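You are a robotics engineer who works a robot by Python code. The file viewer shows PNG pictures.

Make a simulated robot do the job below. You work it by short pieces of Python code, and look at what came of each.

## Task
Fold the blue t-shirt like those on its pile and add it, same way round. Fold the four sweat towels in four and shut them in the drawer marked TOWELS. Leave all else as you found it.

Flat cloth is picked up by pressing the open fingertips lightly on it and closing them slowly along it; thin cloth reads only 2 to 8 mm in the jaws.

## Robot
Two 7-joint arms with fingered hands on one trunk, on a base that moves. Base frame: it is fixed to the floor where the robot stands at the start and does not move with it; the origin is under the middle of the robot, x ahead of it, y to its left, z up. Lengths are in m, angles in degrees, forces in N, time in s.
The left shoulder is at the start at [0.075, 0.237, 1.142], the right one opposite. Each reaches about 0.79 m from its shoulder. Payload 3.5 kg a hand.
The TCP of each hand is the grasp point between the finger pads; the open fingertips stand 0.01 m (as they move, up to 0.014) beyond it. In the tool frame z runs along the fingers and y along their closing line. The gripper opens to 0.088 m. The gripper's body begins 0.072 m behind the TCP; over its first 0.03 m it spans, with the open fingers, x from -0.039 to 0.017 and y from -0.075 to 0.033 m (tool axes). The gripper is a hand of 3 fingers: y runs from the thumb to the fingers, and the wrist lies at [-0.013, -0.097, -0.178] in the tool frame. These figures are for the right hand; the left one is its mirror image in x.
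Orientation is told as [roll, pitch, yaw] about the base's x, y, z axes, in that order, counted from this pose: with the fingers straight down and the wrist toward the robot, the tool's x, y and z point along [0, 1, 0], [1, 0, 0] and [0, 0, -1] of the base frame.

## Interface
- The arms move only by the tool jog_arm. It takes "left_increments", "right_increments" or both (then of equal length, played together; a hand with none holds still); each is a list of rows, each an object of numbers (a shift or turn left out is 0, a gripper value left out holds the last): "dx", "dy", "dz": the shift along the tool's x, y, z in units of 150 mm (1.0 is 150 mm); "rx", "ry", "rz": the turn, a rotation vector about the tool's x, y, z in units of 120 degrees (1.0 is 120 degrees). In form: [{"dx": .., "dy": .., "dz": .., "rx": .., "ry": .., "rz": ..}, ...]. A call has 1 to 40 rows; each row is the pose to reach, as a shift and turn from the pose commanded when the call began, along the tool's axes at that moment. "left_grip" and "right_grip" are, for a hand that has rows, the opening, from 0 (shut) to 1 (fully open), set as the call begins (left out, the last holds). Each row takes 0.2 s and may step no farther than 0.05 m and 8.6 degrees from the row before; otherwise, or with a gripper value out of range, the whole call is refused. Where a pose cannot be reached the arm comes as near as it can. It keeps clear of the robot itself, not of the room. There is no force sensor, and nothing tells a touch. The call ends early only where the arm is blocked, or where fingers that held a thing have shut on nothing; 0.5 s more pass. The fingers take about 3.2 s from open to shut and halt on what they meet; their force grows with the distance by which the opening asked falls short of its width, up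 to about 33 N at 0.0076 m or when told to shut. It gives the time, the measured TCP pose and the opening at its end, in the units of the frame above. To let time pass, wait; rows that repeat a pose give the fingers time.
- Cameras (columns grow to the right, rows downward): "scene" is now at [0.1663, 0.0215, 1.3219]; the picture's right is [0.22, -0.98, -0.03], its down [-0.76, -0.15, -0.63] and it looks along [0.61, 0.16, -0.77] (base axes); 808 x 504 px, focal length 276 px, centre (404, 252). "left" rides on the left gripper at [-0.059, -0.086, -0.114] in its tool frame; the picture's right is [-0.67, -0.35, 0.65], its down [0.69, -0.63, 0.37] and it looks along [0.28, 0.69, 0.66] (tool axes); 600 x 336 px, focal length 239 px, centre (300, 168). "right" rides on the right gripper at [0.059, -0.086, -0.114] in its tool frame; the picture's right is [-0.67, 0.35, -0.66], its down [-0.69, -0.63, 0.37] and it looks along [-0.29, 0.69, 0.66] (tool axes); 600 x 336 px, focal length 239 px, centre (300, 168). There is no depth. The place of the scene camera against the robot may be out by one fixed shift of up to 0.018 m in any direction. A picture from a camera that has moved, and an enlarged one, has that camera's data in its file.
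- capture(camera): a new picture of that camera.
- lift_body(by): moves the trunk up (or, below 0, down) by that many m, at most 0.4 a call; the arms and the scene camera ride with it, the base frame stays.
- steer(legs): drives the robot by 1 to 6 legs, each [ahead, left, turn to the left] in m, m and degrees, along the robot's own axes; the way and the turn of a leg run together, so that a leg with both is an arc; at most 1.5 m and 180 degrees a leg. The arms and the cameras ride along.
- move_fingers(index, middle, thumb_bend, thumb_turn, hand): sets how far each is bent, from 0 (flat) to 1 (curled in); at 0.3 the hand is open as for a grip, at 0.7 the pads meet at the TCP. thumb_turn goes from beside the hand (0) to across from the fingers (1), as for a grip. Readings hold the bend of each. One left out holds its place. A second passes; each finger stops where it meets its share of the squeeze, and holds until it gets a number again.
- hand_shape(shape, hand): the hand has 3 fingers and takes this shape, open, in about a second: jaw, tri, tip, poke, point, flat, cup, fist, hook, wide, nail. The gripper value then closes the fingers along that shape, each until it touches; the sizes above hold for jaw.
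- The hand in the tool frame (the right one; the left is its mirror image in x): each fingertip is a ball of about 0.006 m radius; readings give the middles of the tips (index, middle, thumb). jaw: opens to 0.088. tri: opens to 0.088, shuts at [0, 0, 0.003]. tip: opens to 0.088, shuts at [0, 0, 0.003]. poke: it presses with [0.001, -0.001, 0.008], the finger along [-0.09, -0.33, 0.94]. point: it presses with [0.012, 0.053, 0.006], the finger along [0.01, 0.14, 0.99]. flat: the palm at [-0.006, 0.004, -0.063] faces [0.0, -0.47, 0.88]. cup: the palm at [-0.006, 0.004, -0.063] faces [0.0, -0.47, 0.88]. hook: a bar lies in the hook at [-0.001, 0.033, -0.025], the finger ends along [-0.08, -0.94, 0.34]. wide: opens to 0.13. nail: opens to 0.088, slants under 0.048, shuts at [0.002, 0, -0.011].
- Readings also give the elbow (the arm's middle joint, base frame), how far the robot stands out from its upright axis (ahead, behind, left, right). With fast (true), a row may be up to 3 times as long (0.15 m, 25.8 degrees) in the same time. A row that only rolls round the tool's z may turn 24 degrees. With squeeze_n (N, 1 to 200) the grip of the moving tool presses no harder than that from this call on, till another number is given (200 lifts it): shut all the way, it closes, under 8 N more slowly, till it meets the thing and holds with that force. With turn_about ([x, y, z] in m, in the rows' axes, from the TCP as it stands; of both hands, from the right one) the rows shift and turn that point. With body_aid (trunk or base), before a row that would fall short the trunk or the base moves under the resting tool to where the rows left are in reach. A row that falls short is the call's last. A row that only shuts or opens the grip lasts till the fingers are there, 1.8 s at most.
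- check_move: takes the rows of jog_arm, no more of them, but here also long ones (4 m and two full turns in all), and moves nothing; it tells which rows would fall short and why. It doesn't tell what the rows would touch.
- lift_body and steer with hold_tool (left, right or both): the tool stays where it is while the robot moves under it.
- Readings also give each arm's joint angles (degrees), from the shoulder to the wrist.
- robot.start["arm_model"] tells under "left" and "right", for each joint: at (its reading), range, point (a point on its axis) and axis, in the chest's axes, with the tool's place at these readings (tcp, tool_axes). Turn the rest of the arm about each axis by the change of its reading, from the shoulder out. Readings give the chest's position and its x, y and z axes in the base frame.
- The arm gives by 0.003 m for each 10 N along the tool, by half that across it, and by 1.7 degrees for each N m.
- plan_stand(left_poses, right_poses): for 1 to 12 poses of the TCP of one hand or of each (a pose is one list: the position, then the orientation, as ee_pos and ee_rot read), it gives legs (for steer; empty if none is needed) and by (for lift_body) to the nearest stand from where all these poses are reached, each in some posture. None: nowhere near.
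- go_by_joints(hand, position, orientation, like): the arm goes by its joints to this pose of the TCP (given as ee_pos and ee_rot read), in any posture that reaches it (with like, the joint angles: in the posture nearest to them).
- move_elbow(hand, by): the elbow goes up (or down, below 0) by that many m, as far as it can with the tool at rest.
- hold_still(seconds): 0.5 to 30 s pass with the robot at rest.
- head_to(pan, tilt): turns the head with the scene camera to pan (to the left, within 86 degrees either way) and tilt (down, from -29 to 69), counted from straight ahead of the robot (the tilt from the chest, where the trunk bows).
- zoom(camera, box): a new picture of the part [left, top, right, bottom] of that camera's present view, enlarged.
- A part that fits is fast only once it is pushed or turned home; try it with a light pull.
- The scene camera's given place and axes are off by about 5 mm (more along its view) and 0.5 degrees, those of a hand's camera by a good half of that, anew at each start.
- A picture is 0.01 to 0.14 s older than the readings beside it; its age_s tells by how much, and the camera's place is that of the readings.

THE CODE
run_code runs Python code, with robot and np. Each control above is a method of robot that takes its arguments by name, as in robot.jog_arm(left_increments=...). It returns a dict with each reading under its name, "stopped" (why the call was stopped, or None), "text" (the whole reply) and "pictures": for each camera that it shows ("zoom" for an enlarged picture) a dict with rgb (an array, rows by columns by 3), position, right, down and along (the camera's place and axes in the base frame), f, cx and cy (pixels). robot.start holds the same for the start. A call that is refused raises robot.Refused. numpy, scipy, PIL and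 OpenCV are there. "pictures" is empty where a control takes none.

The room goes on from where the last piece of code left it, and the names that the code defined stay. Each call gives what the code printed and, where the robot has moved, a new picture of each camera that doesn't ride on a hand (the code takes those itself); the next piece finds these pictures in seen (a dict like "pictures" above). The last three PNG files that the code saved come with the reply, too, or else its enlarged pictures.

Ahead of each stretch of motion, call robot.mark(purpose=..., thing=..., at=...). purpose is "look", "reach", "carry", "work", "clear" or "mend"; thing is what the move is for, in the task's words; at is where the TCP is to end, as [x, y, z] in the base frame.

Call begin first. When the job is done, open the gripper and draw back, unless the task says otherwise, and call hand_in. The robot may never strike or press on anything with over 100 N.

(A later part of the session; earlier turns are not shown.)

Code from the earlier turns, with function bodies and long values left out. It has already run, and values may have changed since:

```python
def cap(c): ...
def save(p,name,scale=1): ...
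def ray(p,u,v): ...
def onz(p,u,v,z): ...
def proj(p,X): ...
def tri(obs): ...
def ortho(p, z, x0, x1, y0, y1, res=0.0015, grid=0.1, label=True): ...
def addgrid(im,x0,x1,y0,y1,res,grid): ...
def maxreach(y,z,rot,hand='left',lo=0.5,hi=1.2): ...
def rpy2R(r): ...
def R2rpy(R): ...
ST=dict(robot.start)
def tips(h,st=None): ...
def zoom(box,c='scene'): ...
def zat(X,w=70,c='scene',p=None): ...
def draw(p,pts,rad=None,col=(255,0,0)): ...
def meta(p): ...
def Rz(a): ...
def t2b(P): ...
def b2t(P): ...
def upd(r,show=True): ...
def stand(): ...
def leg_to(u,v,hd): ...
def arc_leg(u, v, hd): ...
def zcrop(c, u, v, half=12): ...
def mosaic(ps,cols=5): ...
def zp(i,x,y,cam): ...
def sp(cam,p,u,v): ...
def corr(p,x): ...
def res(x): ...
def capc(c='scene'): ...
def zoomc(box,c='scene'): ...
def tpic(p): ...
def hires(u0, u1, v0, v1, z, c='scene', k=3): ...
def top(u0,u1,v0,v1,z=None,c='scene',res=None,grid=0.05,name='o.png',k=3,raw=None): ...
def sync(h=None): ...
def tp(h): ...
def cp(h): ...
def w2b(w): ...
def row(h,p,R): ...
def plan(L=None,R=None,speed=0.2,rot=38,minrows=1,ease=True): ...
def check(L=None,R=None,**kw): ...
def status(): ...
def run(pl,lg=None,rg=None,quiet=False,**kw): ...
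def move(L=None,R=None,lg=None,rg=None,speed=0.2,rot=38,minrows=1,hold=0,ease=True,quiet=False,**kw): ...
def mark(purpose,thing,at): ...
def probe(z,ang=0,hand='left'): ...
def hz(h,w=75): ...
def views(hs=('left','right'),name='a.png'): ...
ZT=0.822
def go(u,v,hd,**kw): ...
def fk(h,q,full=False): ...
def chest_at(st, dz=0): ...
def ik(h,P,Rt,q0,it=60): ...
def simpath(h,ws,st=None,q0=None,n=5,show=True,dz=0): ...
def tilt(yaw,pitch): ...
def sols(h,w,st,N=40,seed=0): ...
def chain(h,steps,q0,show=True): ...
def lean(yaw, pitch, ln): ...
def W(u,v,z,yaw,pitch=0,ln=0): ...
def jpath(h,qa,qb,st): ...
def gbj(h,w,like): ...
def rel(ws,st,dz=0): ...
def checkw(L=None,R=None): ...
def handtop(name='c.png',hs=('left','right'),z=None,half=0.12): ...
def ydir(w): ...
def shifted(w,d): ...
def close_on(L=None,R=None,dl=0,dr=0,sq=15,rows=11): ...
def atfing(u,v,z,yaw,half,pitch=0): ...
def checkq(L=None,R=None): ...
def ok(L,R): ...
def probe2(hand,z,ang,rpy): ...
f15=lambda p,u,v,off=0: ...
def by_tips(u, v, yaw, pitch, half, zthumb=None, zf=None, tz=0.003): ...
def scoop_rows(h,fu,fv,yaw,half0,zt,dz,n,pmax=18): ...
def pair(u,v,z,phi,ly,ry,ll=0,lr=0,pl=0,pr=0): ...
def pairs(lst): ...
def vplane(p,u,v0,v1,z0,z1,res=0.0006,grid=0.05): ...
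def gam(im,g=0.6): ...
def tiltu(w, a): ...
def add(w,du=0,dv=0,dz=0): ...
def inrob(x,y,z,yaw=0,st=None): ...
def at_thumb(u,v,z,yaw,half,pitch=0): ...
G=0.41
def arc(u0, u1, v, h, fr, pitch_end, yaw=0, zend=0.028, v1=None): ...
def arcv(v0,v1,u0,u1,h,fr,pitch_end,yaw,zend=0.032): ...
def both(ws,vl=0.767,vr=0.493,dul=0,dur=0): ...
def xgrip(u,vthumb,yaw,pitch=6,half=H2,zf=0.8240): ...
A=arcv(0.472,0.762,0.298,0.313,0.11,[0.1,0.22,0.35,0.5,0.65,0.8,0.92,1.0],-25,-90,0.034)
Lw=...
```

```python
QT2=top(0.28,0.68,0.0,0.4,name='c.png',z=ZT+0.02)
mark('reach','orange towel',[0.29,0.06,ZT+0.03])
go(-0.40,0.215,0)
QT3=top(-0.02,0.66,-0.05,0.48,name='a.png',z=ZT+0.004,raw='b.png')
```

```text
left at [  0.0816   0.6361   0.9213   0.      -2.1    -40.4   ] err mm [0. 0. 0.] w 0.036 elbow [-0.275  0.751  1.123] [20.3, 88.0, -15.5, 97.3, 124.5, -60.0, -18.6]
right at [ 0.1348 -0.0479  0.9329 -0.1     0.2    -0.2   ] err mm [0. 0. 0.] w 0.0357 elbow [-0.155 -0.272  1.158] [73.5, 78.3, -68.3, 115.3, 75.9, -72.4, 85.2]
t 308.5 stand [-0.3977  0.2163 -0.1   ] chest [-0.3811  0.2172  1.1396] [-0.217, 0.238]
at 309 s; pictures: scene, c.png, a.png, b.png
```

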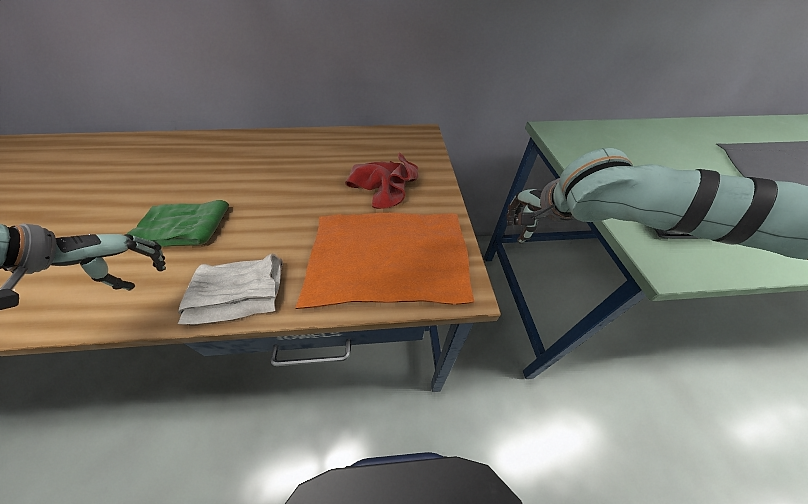

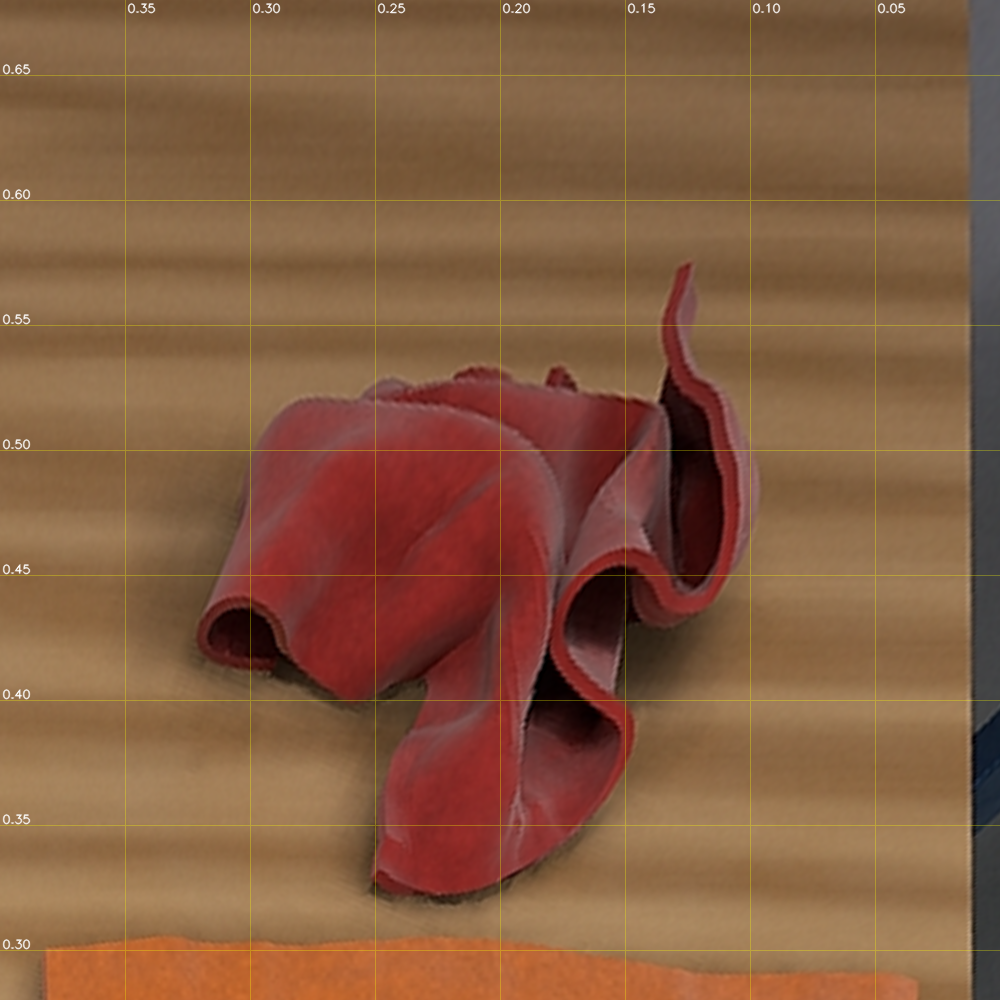

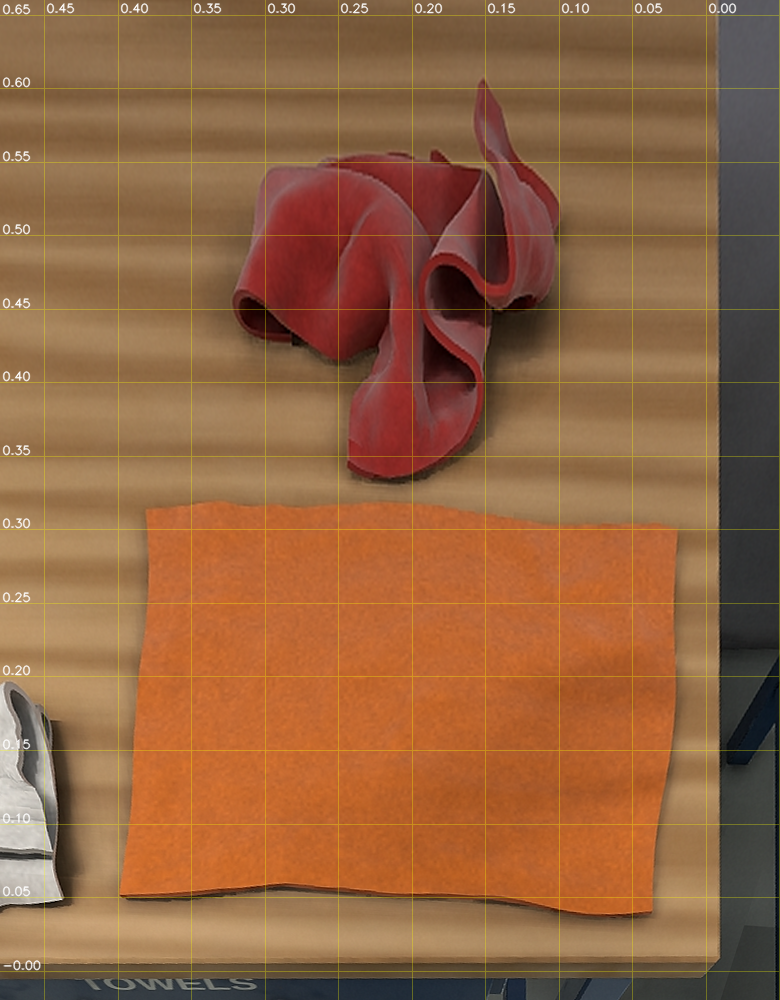

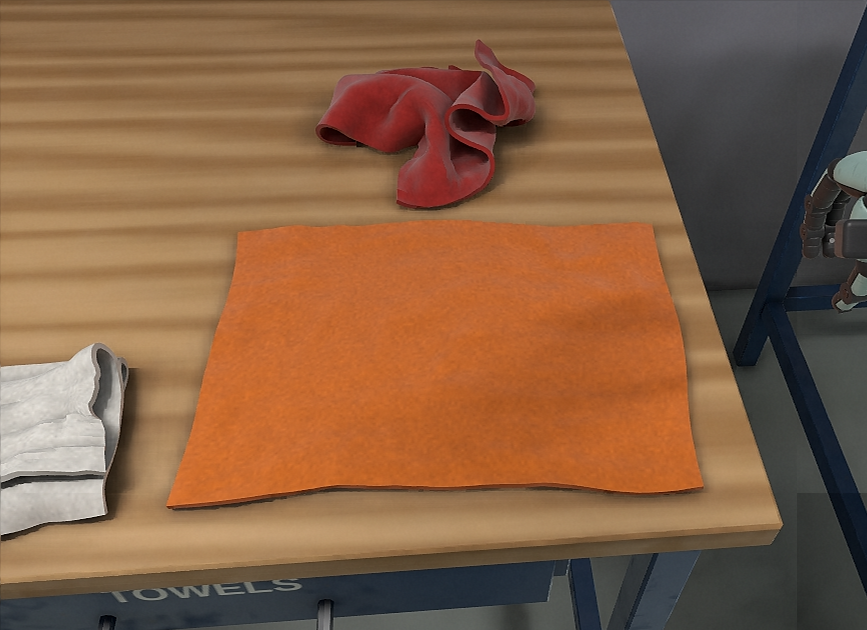

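```python
def fgrip(uthumb,v,yaw,pitch=2,half=0.0262,zf=0.8238):
    y=np.radians(yaw)
    return by_tips(uthumb+2*half*np.cos(y),v+2*half*np.sin(y),yaw,pitch,half,zf=zf)
gl=fgrip(0.277,0.342,-2); gr=fgrip(0.263,0.060,-2)
Lw=[W(0.20,0.47,ZT+0.09,-18,0),W(0.28,0.365,ZT+0.06,-5,1),add(gl,dz=0.024)]; Rw=[W(0.2,0.0,ZT+0.095,-1,0),W(0.27,0.045,ZT+0.06,-2,1),add(gr,dz=0.024)]
if check(Lw,Rw):
    move(Lw,Rw,lg=0.48,rg=0.48)
handtop('c.png',z=ZT+0.004,half=0.1)
```

```text
11 rows: every row is in reach
left at [ 0.3028  0.3398  0.853   0.4     2.1    -2.    ] err mm [-0.5 -1.3  0.6] w 0.0412 elbow [-0.04   0.498  1.05 ] [74.3, 27.3, -51.9, 53.2, 63.4, -72.3, 58.7]
right at [ 0.2895  0.0562  0.8518  0.2     1.7    -2.1   ] err mm [ 0.2 -2.8 -0.6] w 0.0415 elbow [-0.041 -0.113  1.084] [79.0, 37.8, -70.5, 62.3, 71.8, -66.2, 70.5]
t 311.8 stand [-0.3977  0.2163 -0.2   ] chest [-0.379   0.2143  1.1395] [-0.217, 0.238]
at 312 s; pictures: scene, c.png
```

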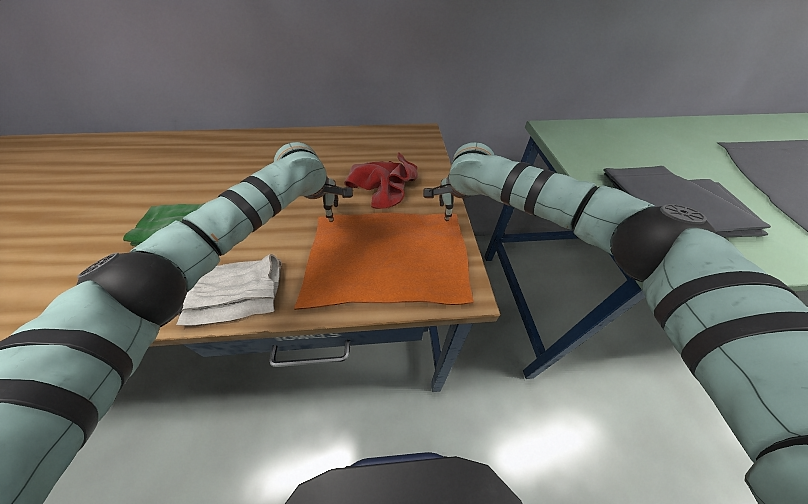

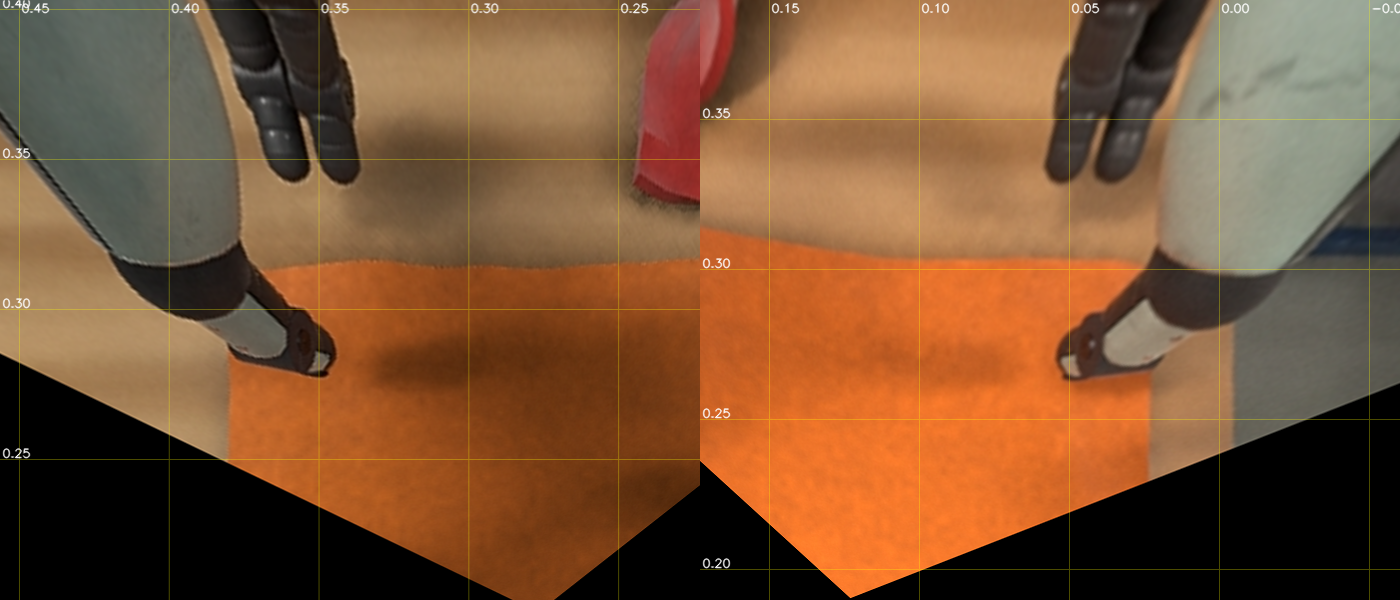

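```python
gl=fgrip(0.279,0.343,-2); gr=fgrip(0.267,0.064,-2)
move([gl],[gr],speed=0.05)
print(b2t(tips('left')).round(4),b2t(tips('right')).round(4))
close_on(gl,gr,dl=-0.018,dr=-0.018,rows=8)
print(ST['left_bend'],ST['right_bend'])
views(name='a.png')
```

```text
left at [ 0.3046  0.3414  0.8304  0.4     2.1    -2.    ] err mm [-0.7 -0.7  2. ] w 0.0412 elbow [-0.041  0.489  1.043] [73.5, 25.1, -52.4, 48.4, 61.6, -67.7, 55.9]
right at [ 0.2939  0.0605  0.831   0.1     1.8    -2.    ] err mm [ 0.6 -2.6  2.6] w 0.0418 elbow [-0.04  -0.098  1.072] [78.0, 34.4, -70.7, 56.8, 70.2, -63.0, 67.8]
t 312.9 stand [-0.3977  0.2163 -0.2   ] chest [-0.3808  0.2143  1.1398] [-0.217, 0.238]
[[0.3316 0.3351 0.8258]
 [0.3318 0.3508 0.8261]
 [0.2768 0.3428 0.8287]] [[0.3209 0.065  0.8269]
 [0.3201 0.0503 0.8273]
 [0.2654 0.0624 0.8302]]
left at [ 0.2866  0.3412  0.8318  0.3     2.     -2.    ] err mm [-0.7 -1.5  3.4] w 0.0 elbow [-0.048  0.51   1.034] [70.8, 28.4, -52.3, 57.7, 60.9, -72.0, 61.5]
right at [ 0.2761  0.0618  0.8323  0.2     1.8    -2.1   ] err mm [ 0.7 -1.9  3.9] w 0.0 elbow [-0.045 -0.114  1.077] [77.7, 37.9, -72.8, 64.6, 69.5, -64.8, 73.9]
t 315.0 stand [-0.3976  0.2163 -0.1   ] chest [-0.3813  0.2143  1.1396] [-0.217, 0.238]
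[0.67, 0.7, 0.69, 1.0] [0.69, 0.69, 0.68, 1.0]
at 316 s; pictures: scene, a.png
```

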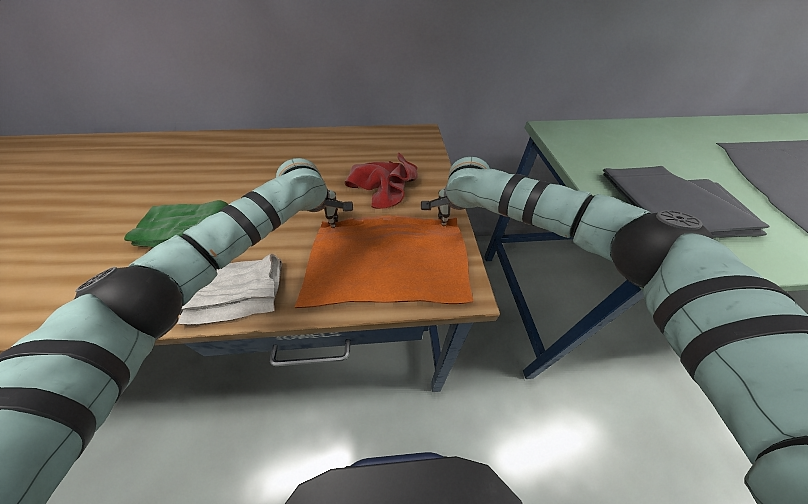

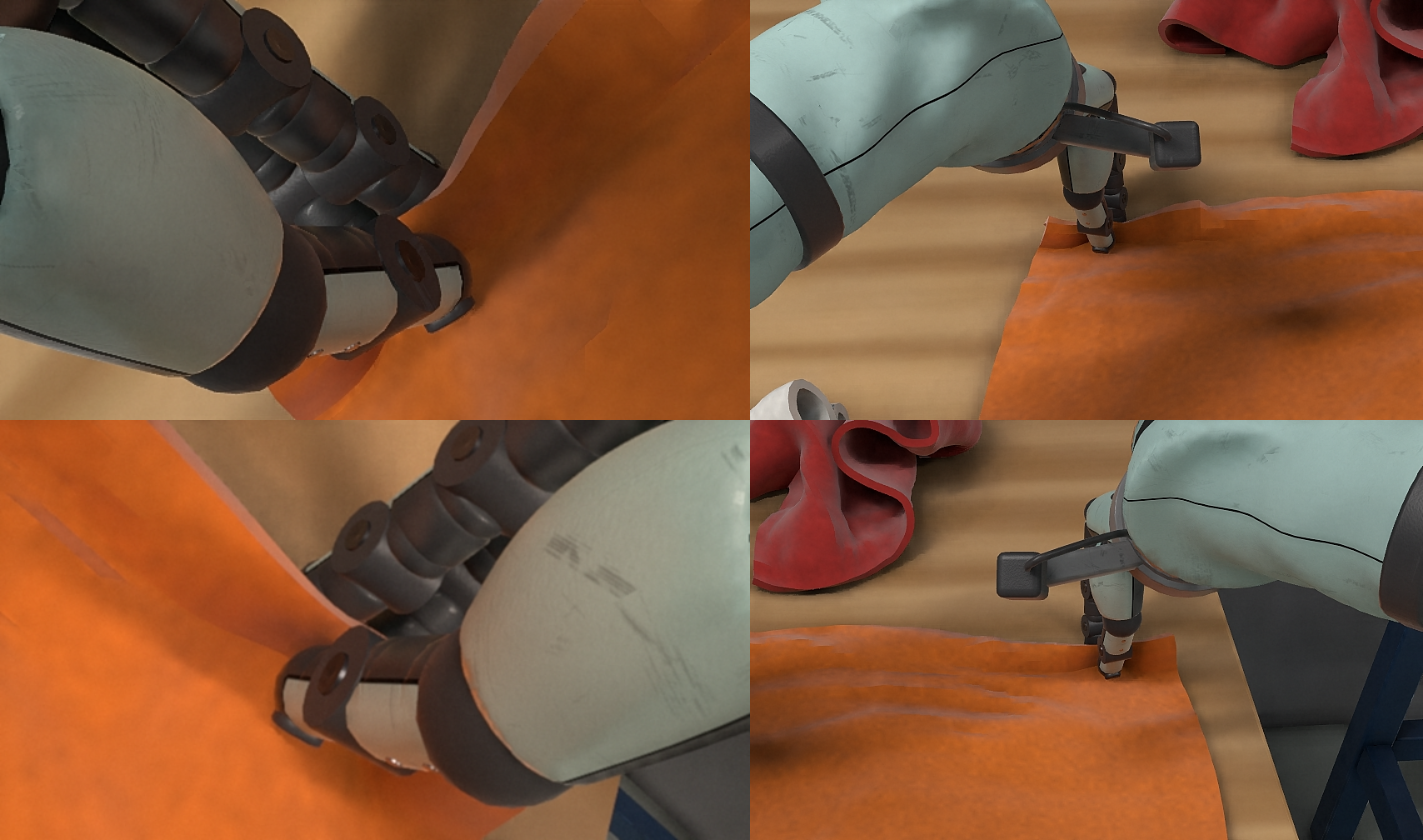

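```python
fr_=[0.12,0.3,0.5,0.7,0.88,1.0]
Lw=arc(0.287,0.087,0.343,0.082,fr_,-26,yaw=-2,zend=0.026,v1=0.360); Rw=arc(0.275,0.074,0.064,0.082,fr_,-26,yaw=-2,zend=0.026,v1=0.079)
if check(Lw,Rw,speed=0.13):
    mark('work','orange towel',Rw[-1])
    move(Lw,Rw,speed=0.13)
top(-0.03,0.3,-0.02,0.45,name='a.png',z=ZT+0.006)
views(name='b.png')
```

```text
13 rows: every row is in reach
left at [  0.087    0.3591   0.8482  -0.1    -25.8     -1.8   ] err mm [-0.  -0.9  0.2] w 0.0 elbow [-0.171  0.649  0.973] [40.6, 50.8, -58.8, 127.2, 18.2, -92.3, 107.9]
right at [  0.0739   0.0774   0.8483   0.     -26.      -1.9   ] err mm [-0.1 -1.6  0.3] w 0.0 elbow [-0.113 -0.208  1.034] [60.0, 53.4, -82.0, 128.9, 27.0, -106.6, 134.3]
t 319.3 stand [-0.3977  0.2163 -0.1   ] chest [-0.3816  0.2147  1.1402] [-0.217, 0.238]
at 319 s; pictures: scene, a.png, b.png
```

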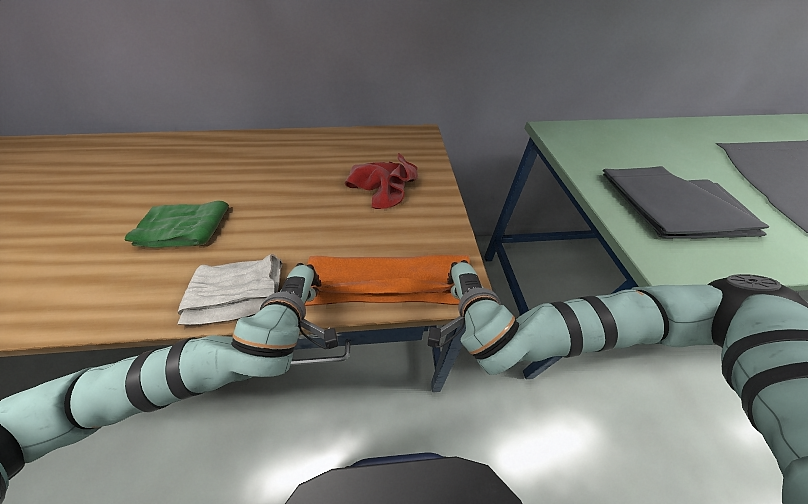

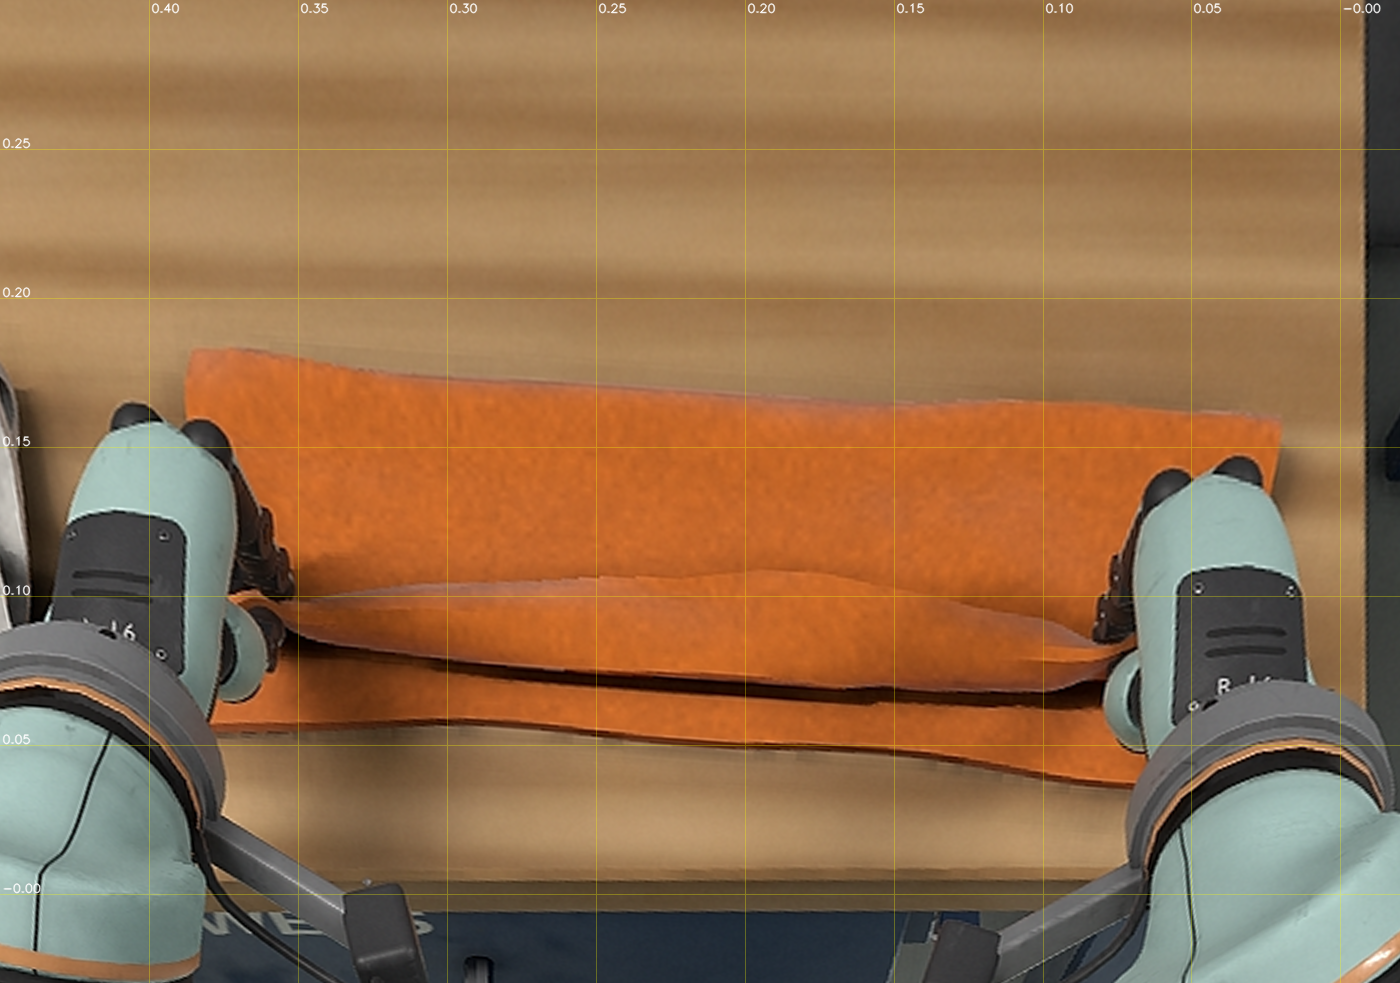

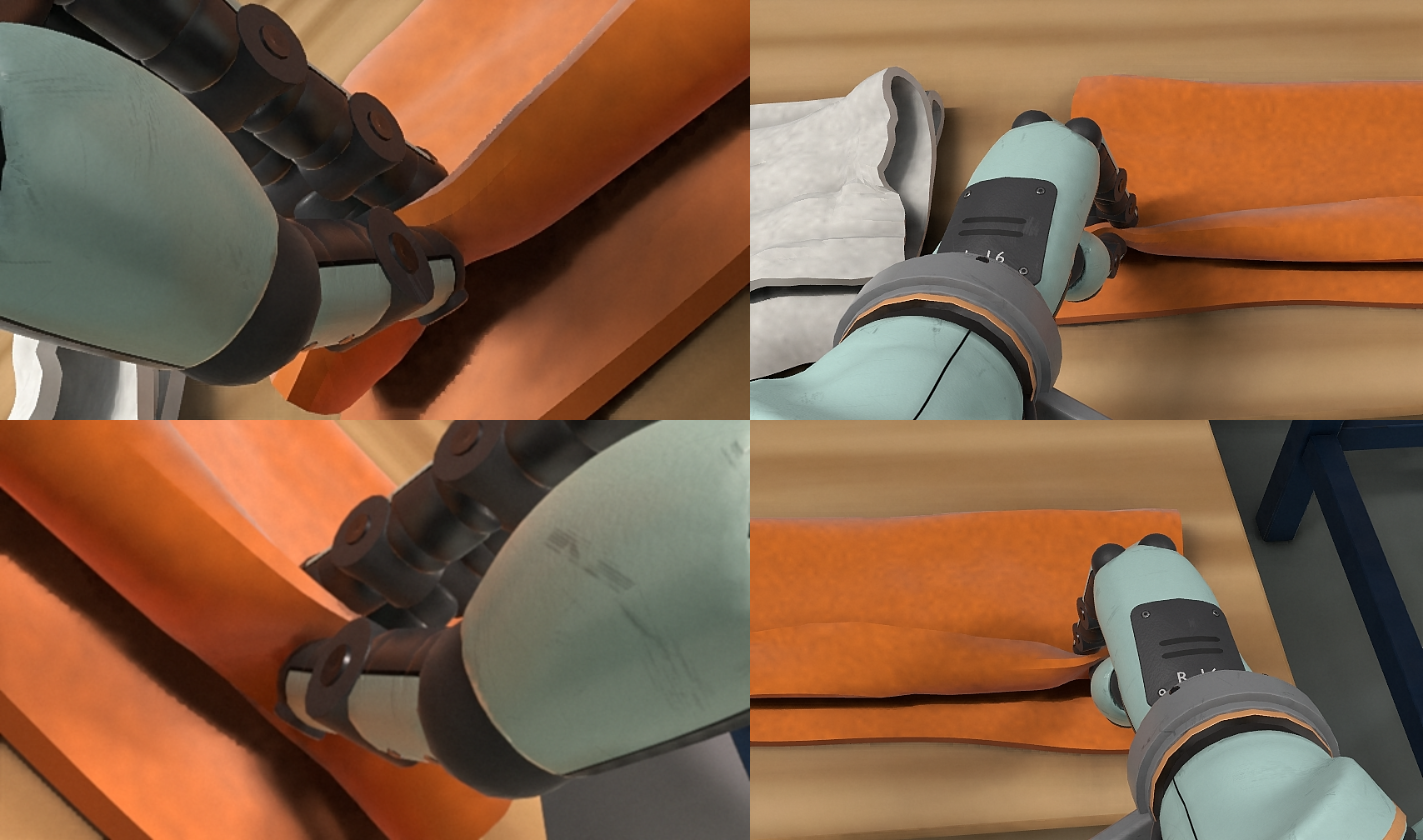

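```python
Lw=[W(0.098,0.360,ZT+0.026,-2,-26)]; Rw=[W(0.085,0.078,ZT+0.026,-2,-26)]
move(Lw,Rw,speed=0.05,quiet=True)
Lw=[W(0.088,0.360,ZT+0.027,-2,-23),W(0.068,0.361,ZT+0.032,-2,-16),W(0.065,0.365,ZT+0.075,-2,-7),W(0.09,0.375,ZT+0.11,-5,0)]
Rw=[W(0.075,0.078,ZT+0.027,-2,-23),W(0.055,0.079,ZT+0.032,-2,-16),W(0.055,0.075,ZT+0.075,0,-7),W(0.08,0.06,ZT+0.11,5,0)]
if check(Lw,Rw,speed=0.09):
    mark('clear','orange towel',Rw[-1])
    move(Lw,Rw,lg=0.48,rg=0.48,speed=0.09)
top(-0.03,0.3,-0.02,0.45,name='a.png',z=ZT+0.008,raw='b.png')
```

```text
9 rows: every row is in reach
left at [ 0.0902  0.3734  0.9321 -0.     -0.2    -5.1   ] err mm [ 0.2 -1.6  0.1] w 0.0428 elbow [-0.12   0.651  1.046] [56.6, 55.7, -43.2, 124.8, 77.2, -107.5, 97.6]
right at [ 0.0798  0.0566  0.931   0.3    -0.1     5.1   ] err mm [-0.2 -3.4 -1. ] w 0.0425 elbow [-0.111 -0.237  1.135] [75.5, 66.7, -67.9, 127.6, 75.0, -90.0, 104.8]
t 323.7 stand [-0.3977  0.2163 -0.2   ] chest [-0.3803  0.2143  1.1395] [-0.217, 0.238]
at 324 s; pictures: scene, a.png, b.png
```

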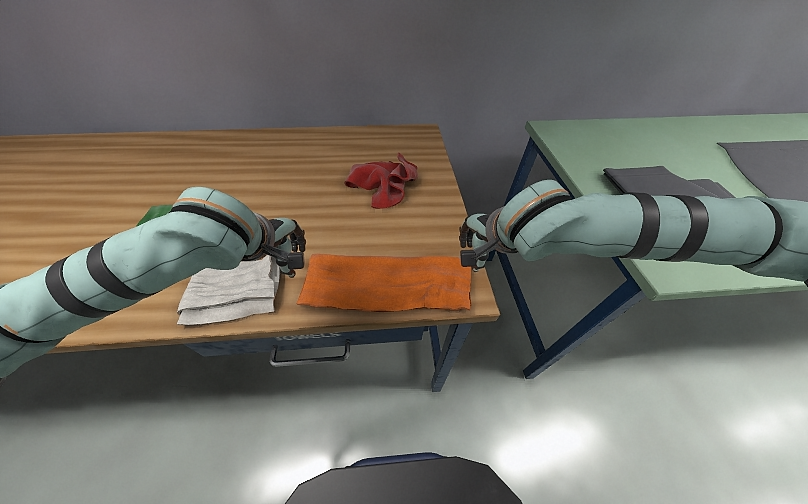

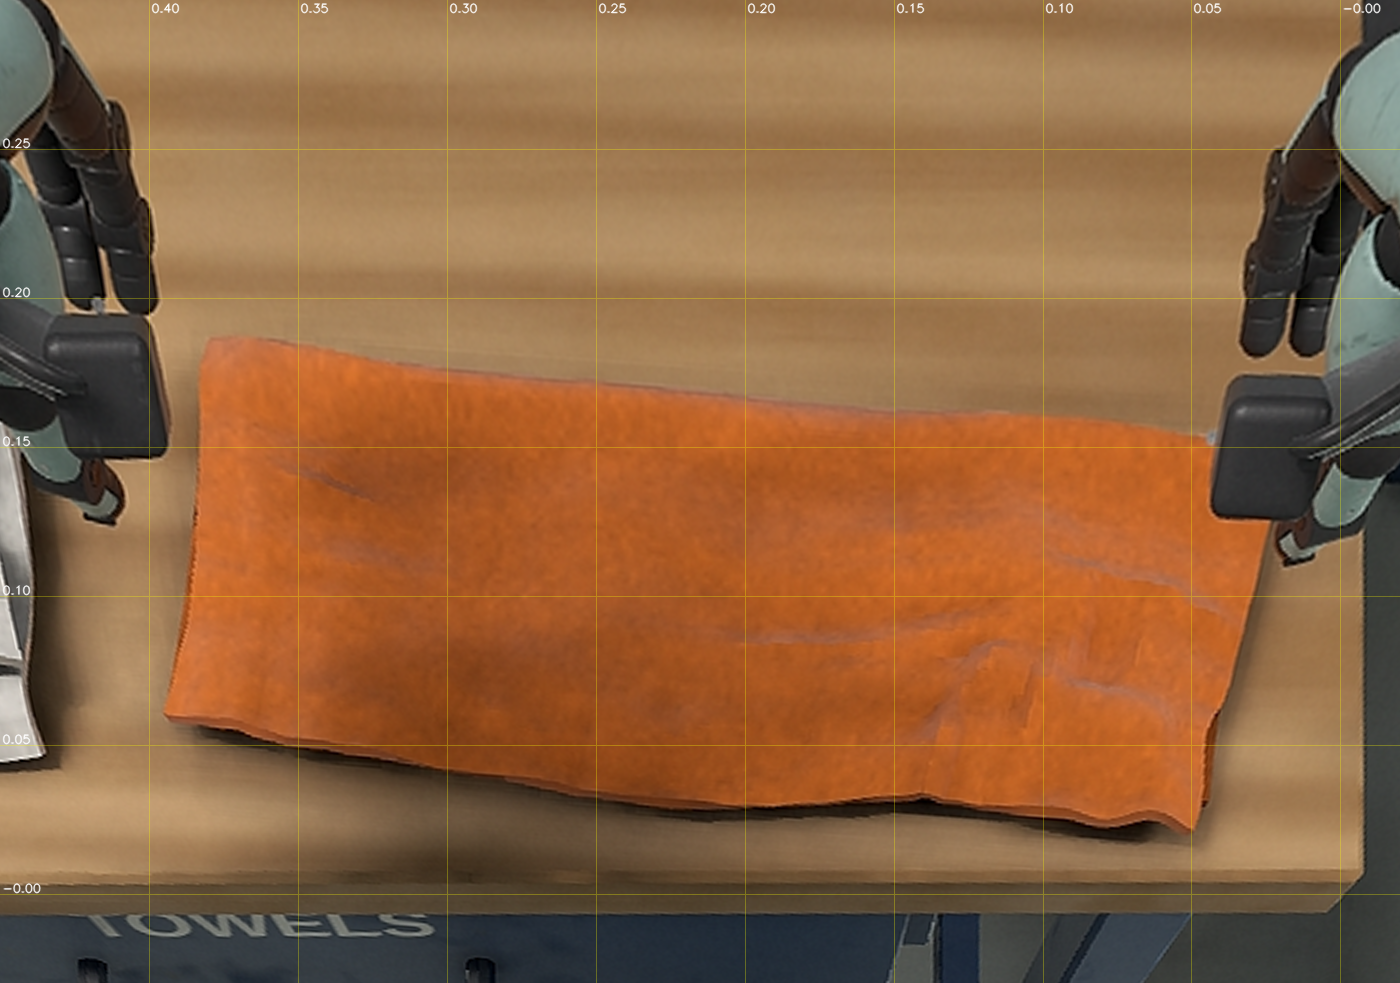

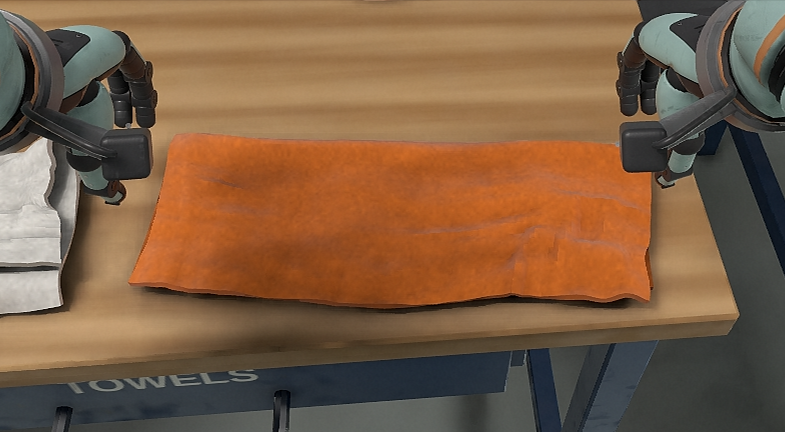

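```python
def xg(ut,vt,yaw,pitch=6,half=0.0262,zf=0.8238): return fgrip(ut,vt,yaw,pitch,half,zf)
gR=xg(0.102,0.352,84); wsR=[add(gR,dz=0.03),gR]+arcv(0.36,0.078,0.102,0.072,0.11,[0.15,0.35,0.55,0.75,0.9,1.0],-25,82,0.034)
gL=xg(0.075,0.078,-99); wsL=[add(gL,dz=0.03),gL]+arcv(0.07,0.352,0.075,0.105,0.11,[0.15,0.35,0.55,0.75,0.9,1.0],-25,-96,0.034)
simpath('right',wsR); simpath('left',wsL)
```

```text
r [ 0.105  0.379  0.86   0.     6.    84.   ] [ 85.   6. -67.  55. 103. -69.  -5.] err 0.000 elbow [-0.04  0.06  1.07]
r [ 0.105  0.379  0.83   0.     6.    84.   ] [ 83.   4. -68.  52. 101. -66.  -8.] err 0.000 elbow [-0.05  0.06  1.05]
r [ 0.1    0.345  0.884  0.    -2.123 82.   ] [ 80.  19. -65.  74.  99. -63.  -0.] err 0.000 elbow [-0.03 -0.01  1.06]
r [ 0.094  0.283  0.937  0.    -6.386 82.   ] [ 78.  33. -60.  90. 104. -64.   2.] err 0.000 elbow [-0.04 -0.09  1.08]
r [  0.085   0.197   0.953   0.    -11.492  82.   ] [ 69.  48. -53. 102. 111. -62.  -6.] err 0.000 elbow [-0.07 -0.17  1.07]
r [  0.076   0.119   0.927   0.    -17.2    82.   ] [ 55.  58. -44. 105. 120. -60. -24.] err 0.000 elbow [-0.13 -0.23  1.05]
r [  0.073   0.085   0.887   0.    -21.8    82.   ] [ 44.  58. -39. 102. 127. -59. -39.] err 0.000 elbow [-0.16 -0.25  1.02]
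r [  0.072   0.078   0.856   0.    -25.     82.   ] [ 38.  55. -37.  98. 129. -59. -48.] err 0.000 elbow [-0.18 -0.24  0.99]
l [  0.071   0.052   0.86    0.      6.    -99.   ] [ 77.   2. -53.  60.  99. -85. -13.] err 0.000 elbow [-0.06  0.37  1.03]
l [  0.071   0.052   0.83    0.      6.    -99.   ] [ 74.   1. -53.  56.  96. -82. -17.] err 0.000 elbow [-0.06  0.37  1.02]
l [  0.077   0.085   0.884   0.     -2.123 -96.   ] [ 71.  12. -48.  73. 100. -83. -12.] err 0.000 elbow [-0.05  0.43  1.01]
l [  0.083   0.147   0.937   0.     -6.386 -96.   ] [ 69.  23. -43.  84. 110. -87.  -9.] err 0.000 elbow [-0.05  0.49  1.02]
l [  0.092   0.233   0.953   0.    -11.492 -96.   ] [ 62.  35. -35.  91. 121. -90. -16.] err 0.000 elbow [-0.07  0.56  1.02]
l [  0.101   0.311   0.927   0.    -17.2   -96.   ] [ 53.  41. -28.  88. 130. -93. -29.] err 0.000 elbow [-0.11  0.6   0.99]
l [  0.104   0.345   0.887   0.    -21.8   -96.   ] [ 47.  40. -24.  82. 134. -95. -39.] err 0.000 elbow [-0.13  0.61  0.97]
l [  0.105   0.352   0.856   0.    -25.    -96.   ] [ 44.  38. -23.  77. 135. -96. -46.] err 0.000 elbow [-0.14  0.6   0.96]
at 324 s; pictures: none, as the robot has not moved
```

```python
Rw=[W(0.095,0.17,ZT+0.105,38,2),W(0.103,0.32,ZT+0.075,72,5),add(gR,dz=0.022)]
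Lw=[W(0.13,0.44,ZT+0.12,-8,0),W(0.18,0.53,ZT+0.13,-12,0),W(0.20,0.56,ZT+0.13,-15,0)]
if check(Lw,Rw,rot=42):
    mark('reach','orange towel',gR)
    move(Lw,Rw,rot=42)
handtop('c.png',hs=('right',),z=ZT+0.006,half=0.1)
top(-0.03,0.3,-0.02,0.5,name='a.png',z=ZT+0.008)
```

```text
12 rows: every row is in reach
left at [  0.1996   0.5587   0.9527   0.1      0.1    -14.9   ] err mm [-0.4 -1.3  0.7] w 0.0428 elbow [-0.157  0.694  1.073] [51.5, 66.1, -27.5, 90.1, 90.6, -79.9, 34.8]
right at [ 0.1053  0.375   0.8524  0.      6.     84.    ] err mm [ 0.5 -3.6  0.2] w 0.0425 elbow [-0.041  0.048  1.062] [83.5, 6.9, -65.9, 57.4, 100.7, -69.3, -3.7]
t 327.3 stand [-0.3977  0.2163 -0.1   ] chest [-0.3798  0.2163  1.1395] [-0.217, 0.238]
at 327 s; pictures: scene, c.png, a.png
```

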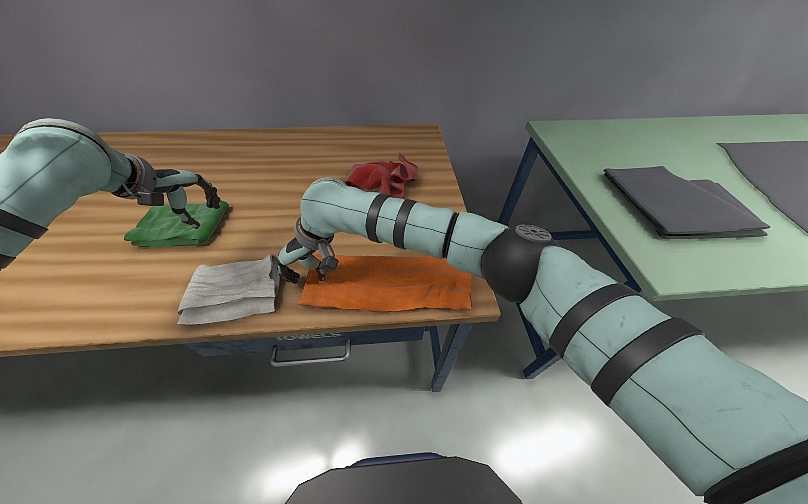

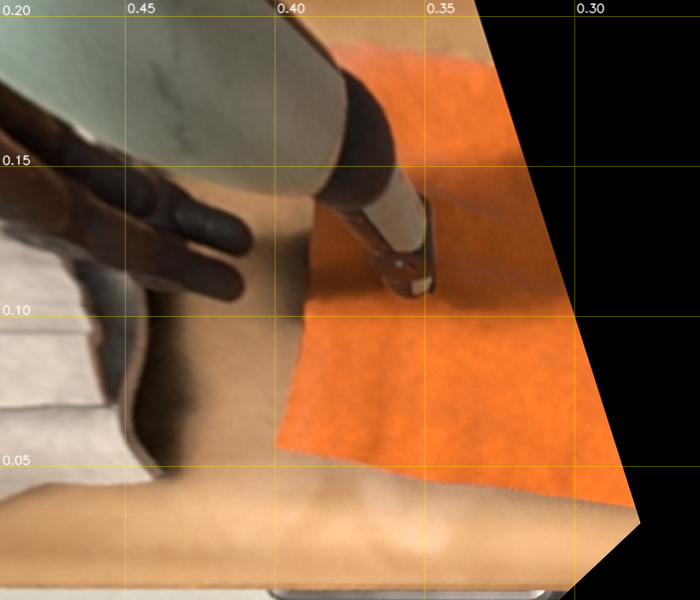

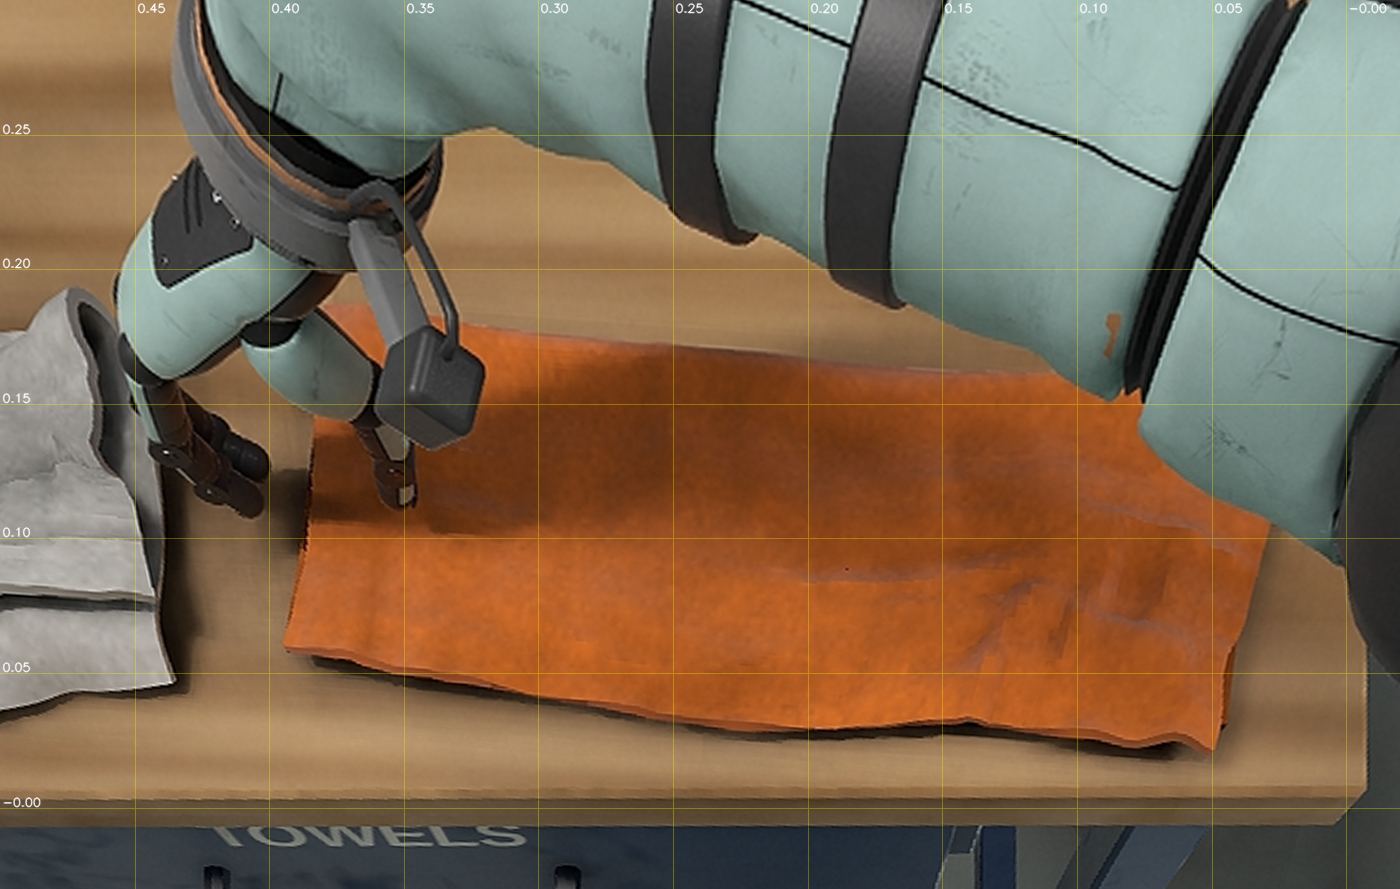

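```python
sync()
gR=xg(0.101,0.350,83)
move(None,[gR],speed=0.05)
print(b2t(tips('right')).round(4))
close_on(None,gR,dr=-0.018,rows=8)
print(b2t(tips('right')).round(4),ST['right_bend'])
views(['right'],name='a.png')
```

```text
left at [  0.1993   0.5587   0.9528   0.1      0.1    -14.9   ] err mm [-0.3  0.   0.1] w 0.0428 elbow [-0.157  0.693  1.073] [51.5, 66.0, -27.5, 90.0, 90.5, -79.9, 34.7]
right at [ 0.1041  0.3774  0.8326 -0.3     5.9    83.    ] err mm [-0.1  0.9  2.4] w 0.0428 elbow [-0.046  0.053  1.051] [81.8, 5.5, -66.7, 55.5, 98.1, -66.8, -4.6]
t 328.6 stand [-0.3977  0.2163 -0.1   ] chest [-0.3807  0.2162  1.1396] [-0.217, 0.238]
[[0.1026 0.4054 0.8262]
 [0.116  0.4022 0.8279]
 [0.1014 0.349  0.8333]]
left at [  0.1988   0.559    0.9531   0.1      0.1    -14.9   ] err mm [-0.8  0.3  0.4] w 0.0428 elbow [-0.157  0.694  1.073] [51.5, 66.1, -27.5, 90.1, 90.6, -79.9, 34.8]
right at [ 0.1017  0.361   0.8333 -0.3     5.9    83.    ] err mm [-0.4  2.4  3.1] w 0.0 elbow [-0.043  0.032  1.048] [80.5, 9.3, -66.9, 61.1, 97.6, -67.2, -2.6]
t 330.7 stand [-0.3977  0.2163 -0.1   ] chest [-0.3809  0.2166  1.1396] [-0.217, 0.238]
[[0.0972 0.365  0.8292]
 [0.1119 0.3627 0.8274]
 [0.1011 0.3468 0.8324]] [0.69, 0.7, 0.68, 1.0]
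at 331 s; pictures: scene, a.png
```

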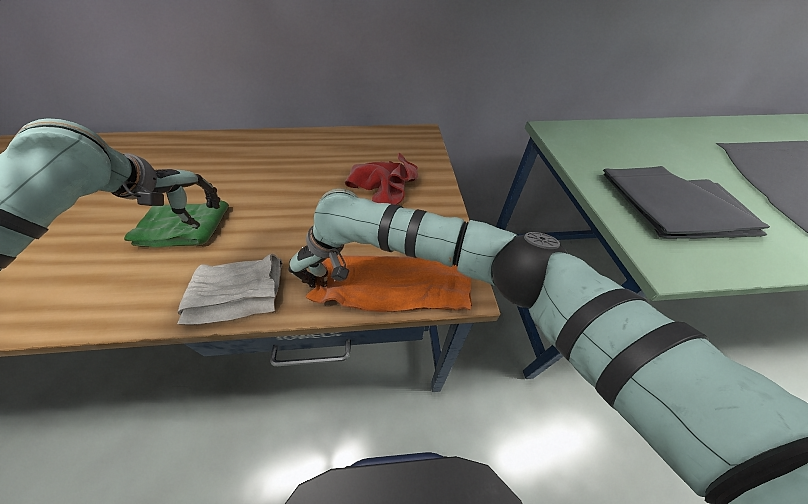

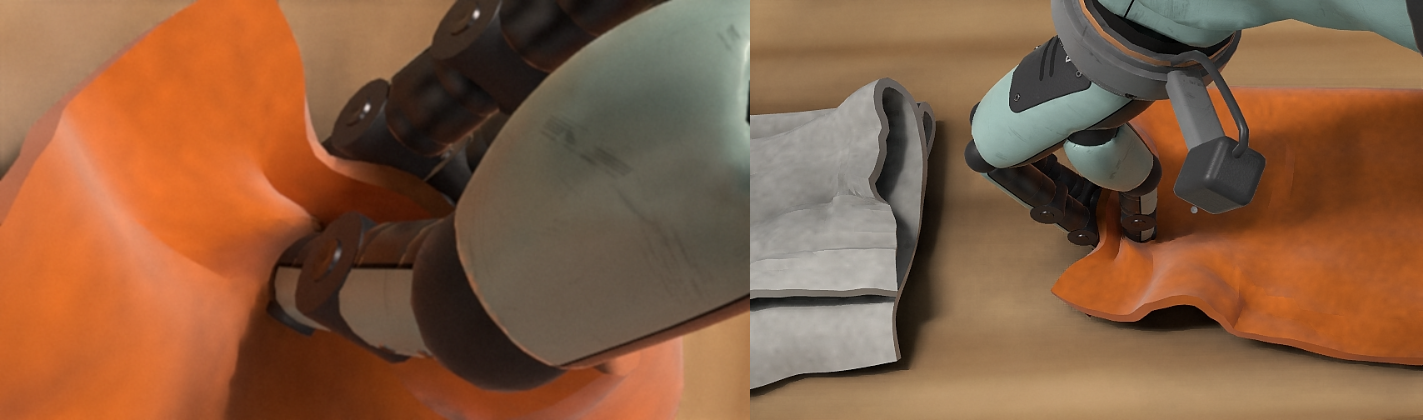

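```python
A=arcv(0.359,0.078,0.102,0.070,0.11,[0.1,0.22,0.35,0.5,0.65,0.8,0.92,1.0],-25,82,0.034)
mark('work','orange towel',A[-1])
move(None,A[:2],speed=0.11)
views(['right'],name='a.png')
save(zat(np.array(ST['right_ee_pos'])+[0,0,-0.04],60)['rgb'],'b.png',1.5)
```

```text
left at [  0.1993   0.5589   0.9529   0.1      0.1    -14.9   ] err mm [-0.3  0.2  0.2] w 0.0428 elbow [-0.158  0.694  1.074] [51.3, 66.1, -27.5, 90.1, 90.6, -79.8, 34.7]
right at [ 0.098   0.3267  0.9055 -0.2    -3.7    81.9   ] err mm [-0.3 -0.  -0.3] w 0.0 elbow [-0.033 -0.042  1.066] [79.5, 23.8, -62.8, 81.6, 99.2, -64.0, 2.7]
t 332.9 stand [-0.3977  0.2163 -0.2   ] chest [-0.38    0.2161  1.1401] [-0.217, 0.238]
at 333 s; pictures: scene, a.png, b.png
```

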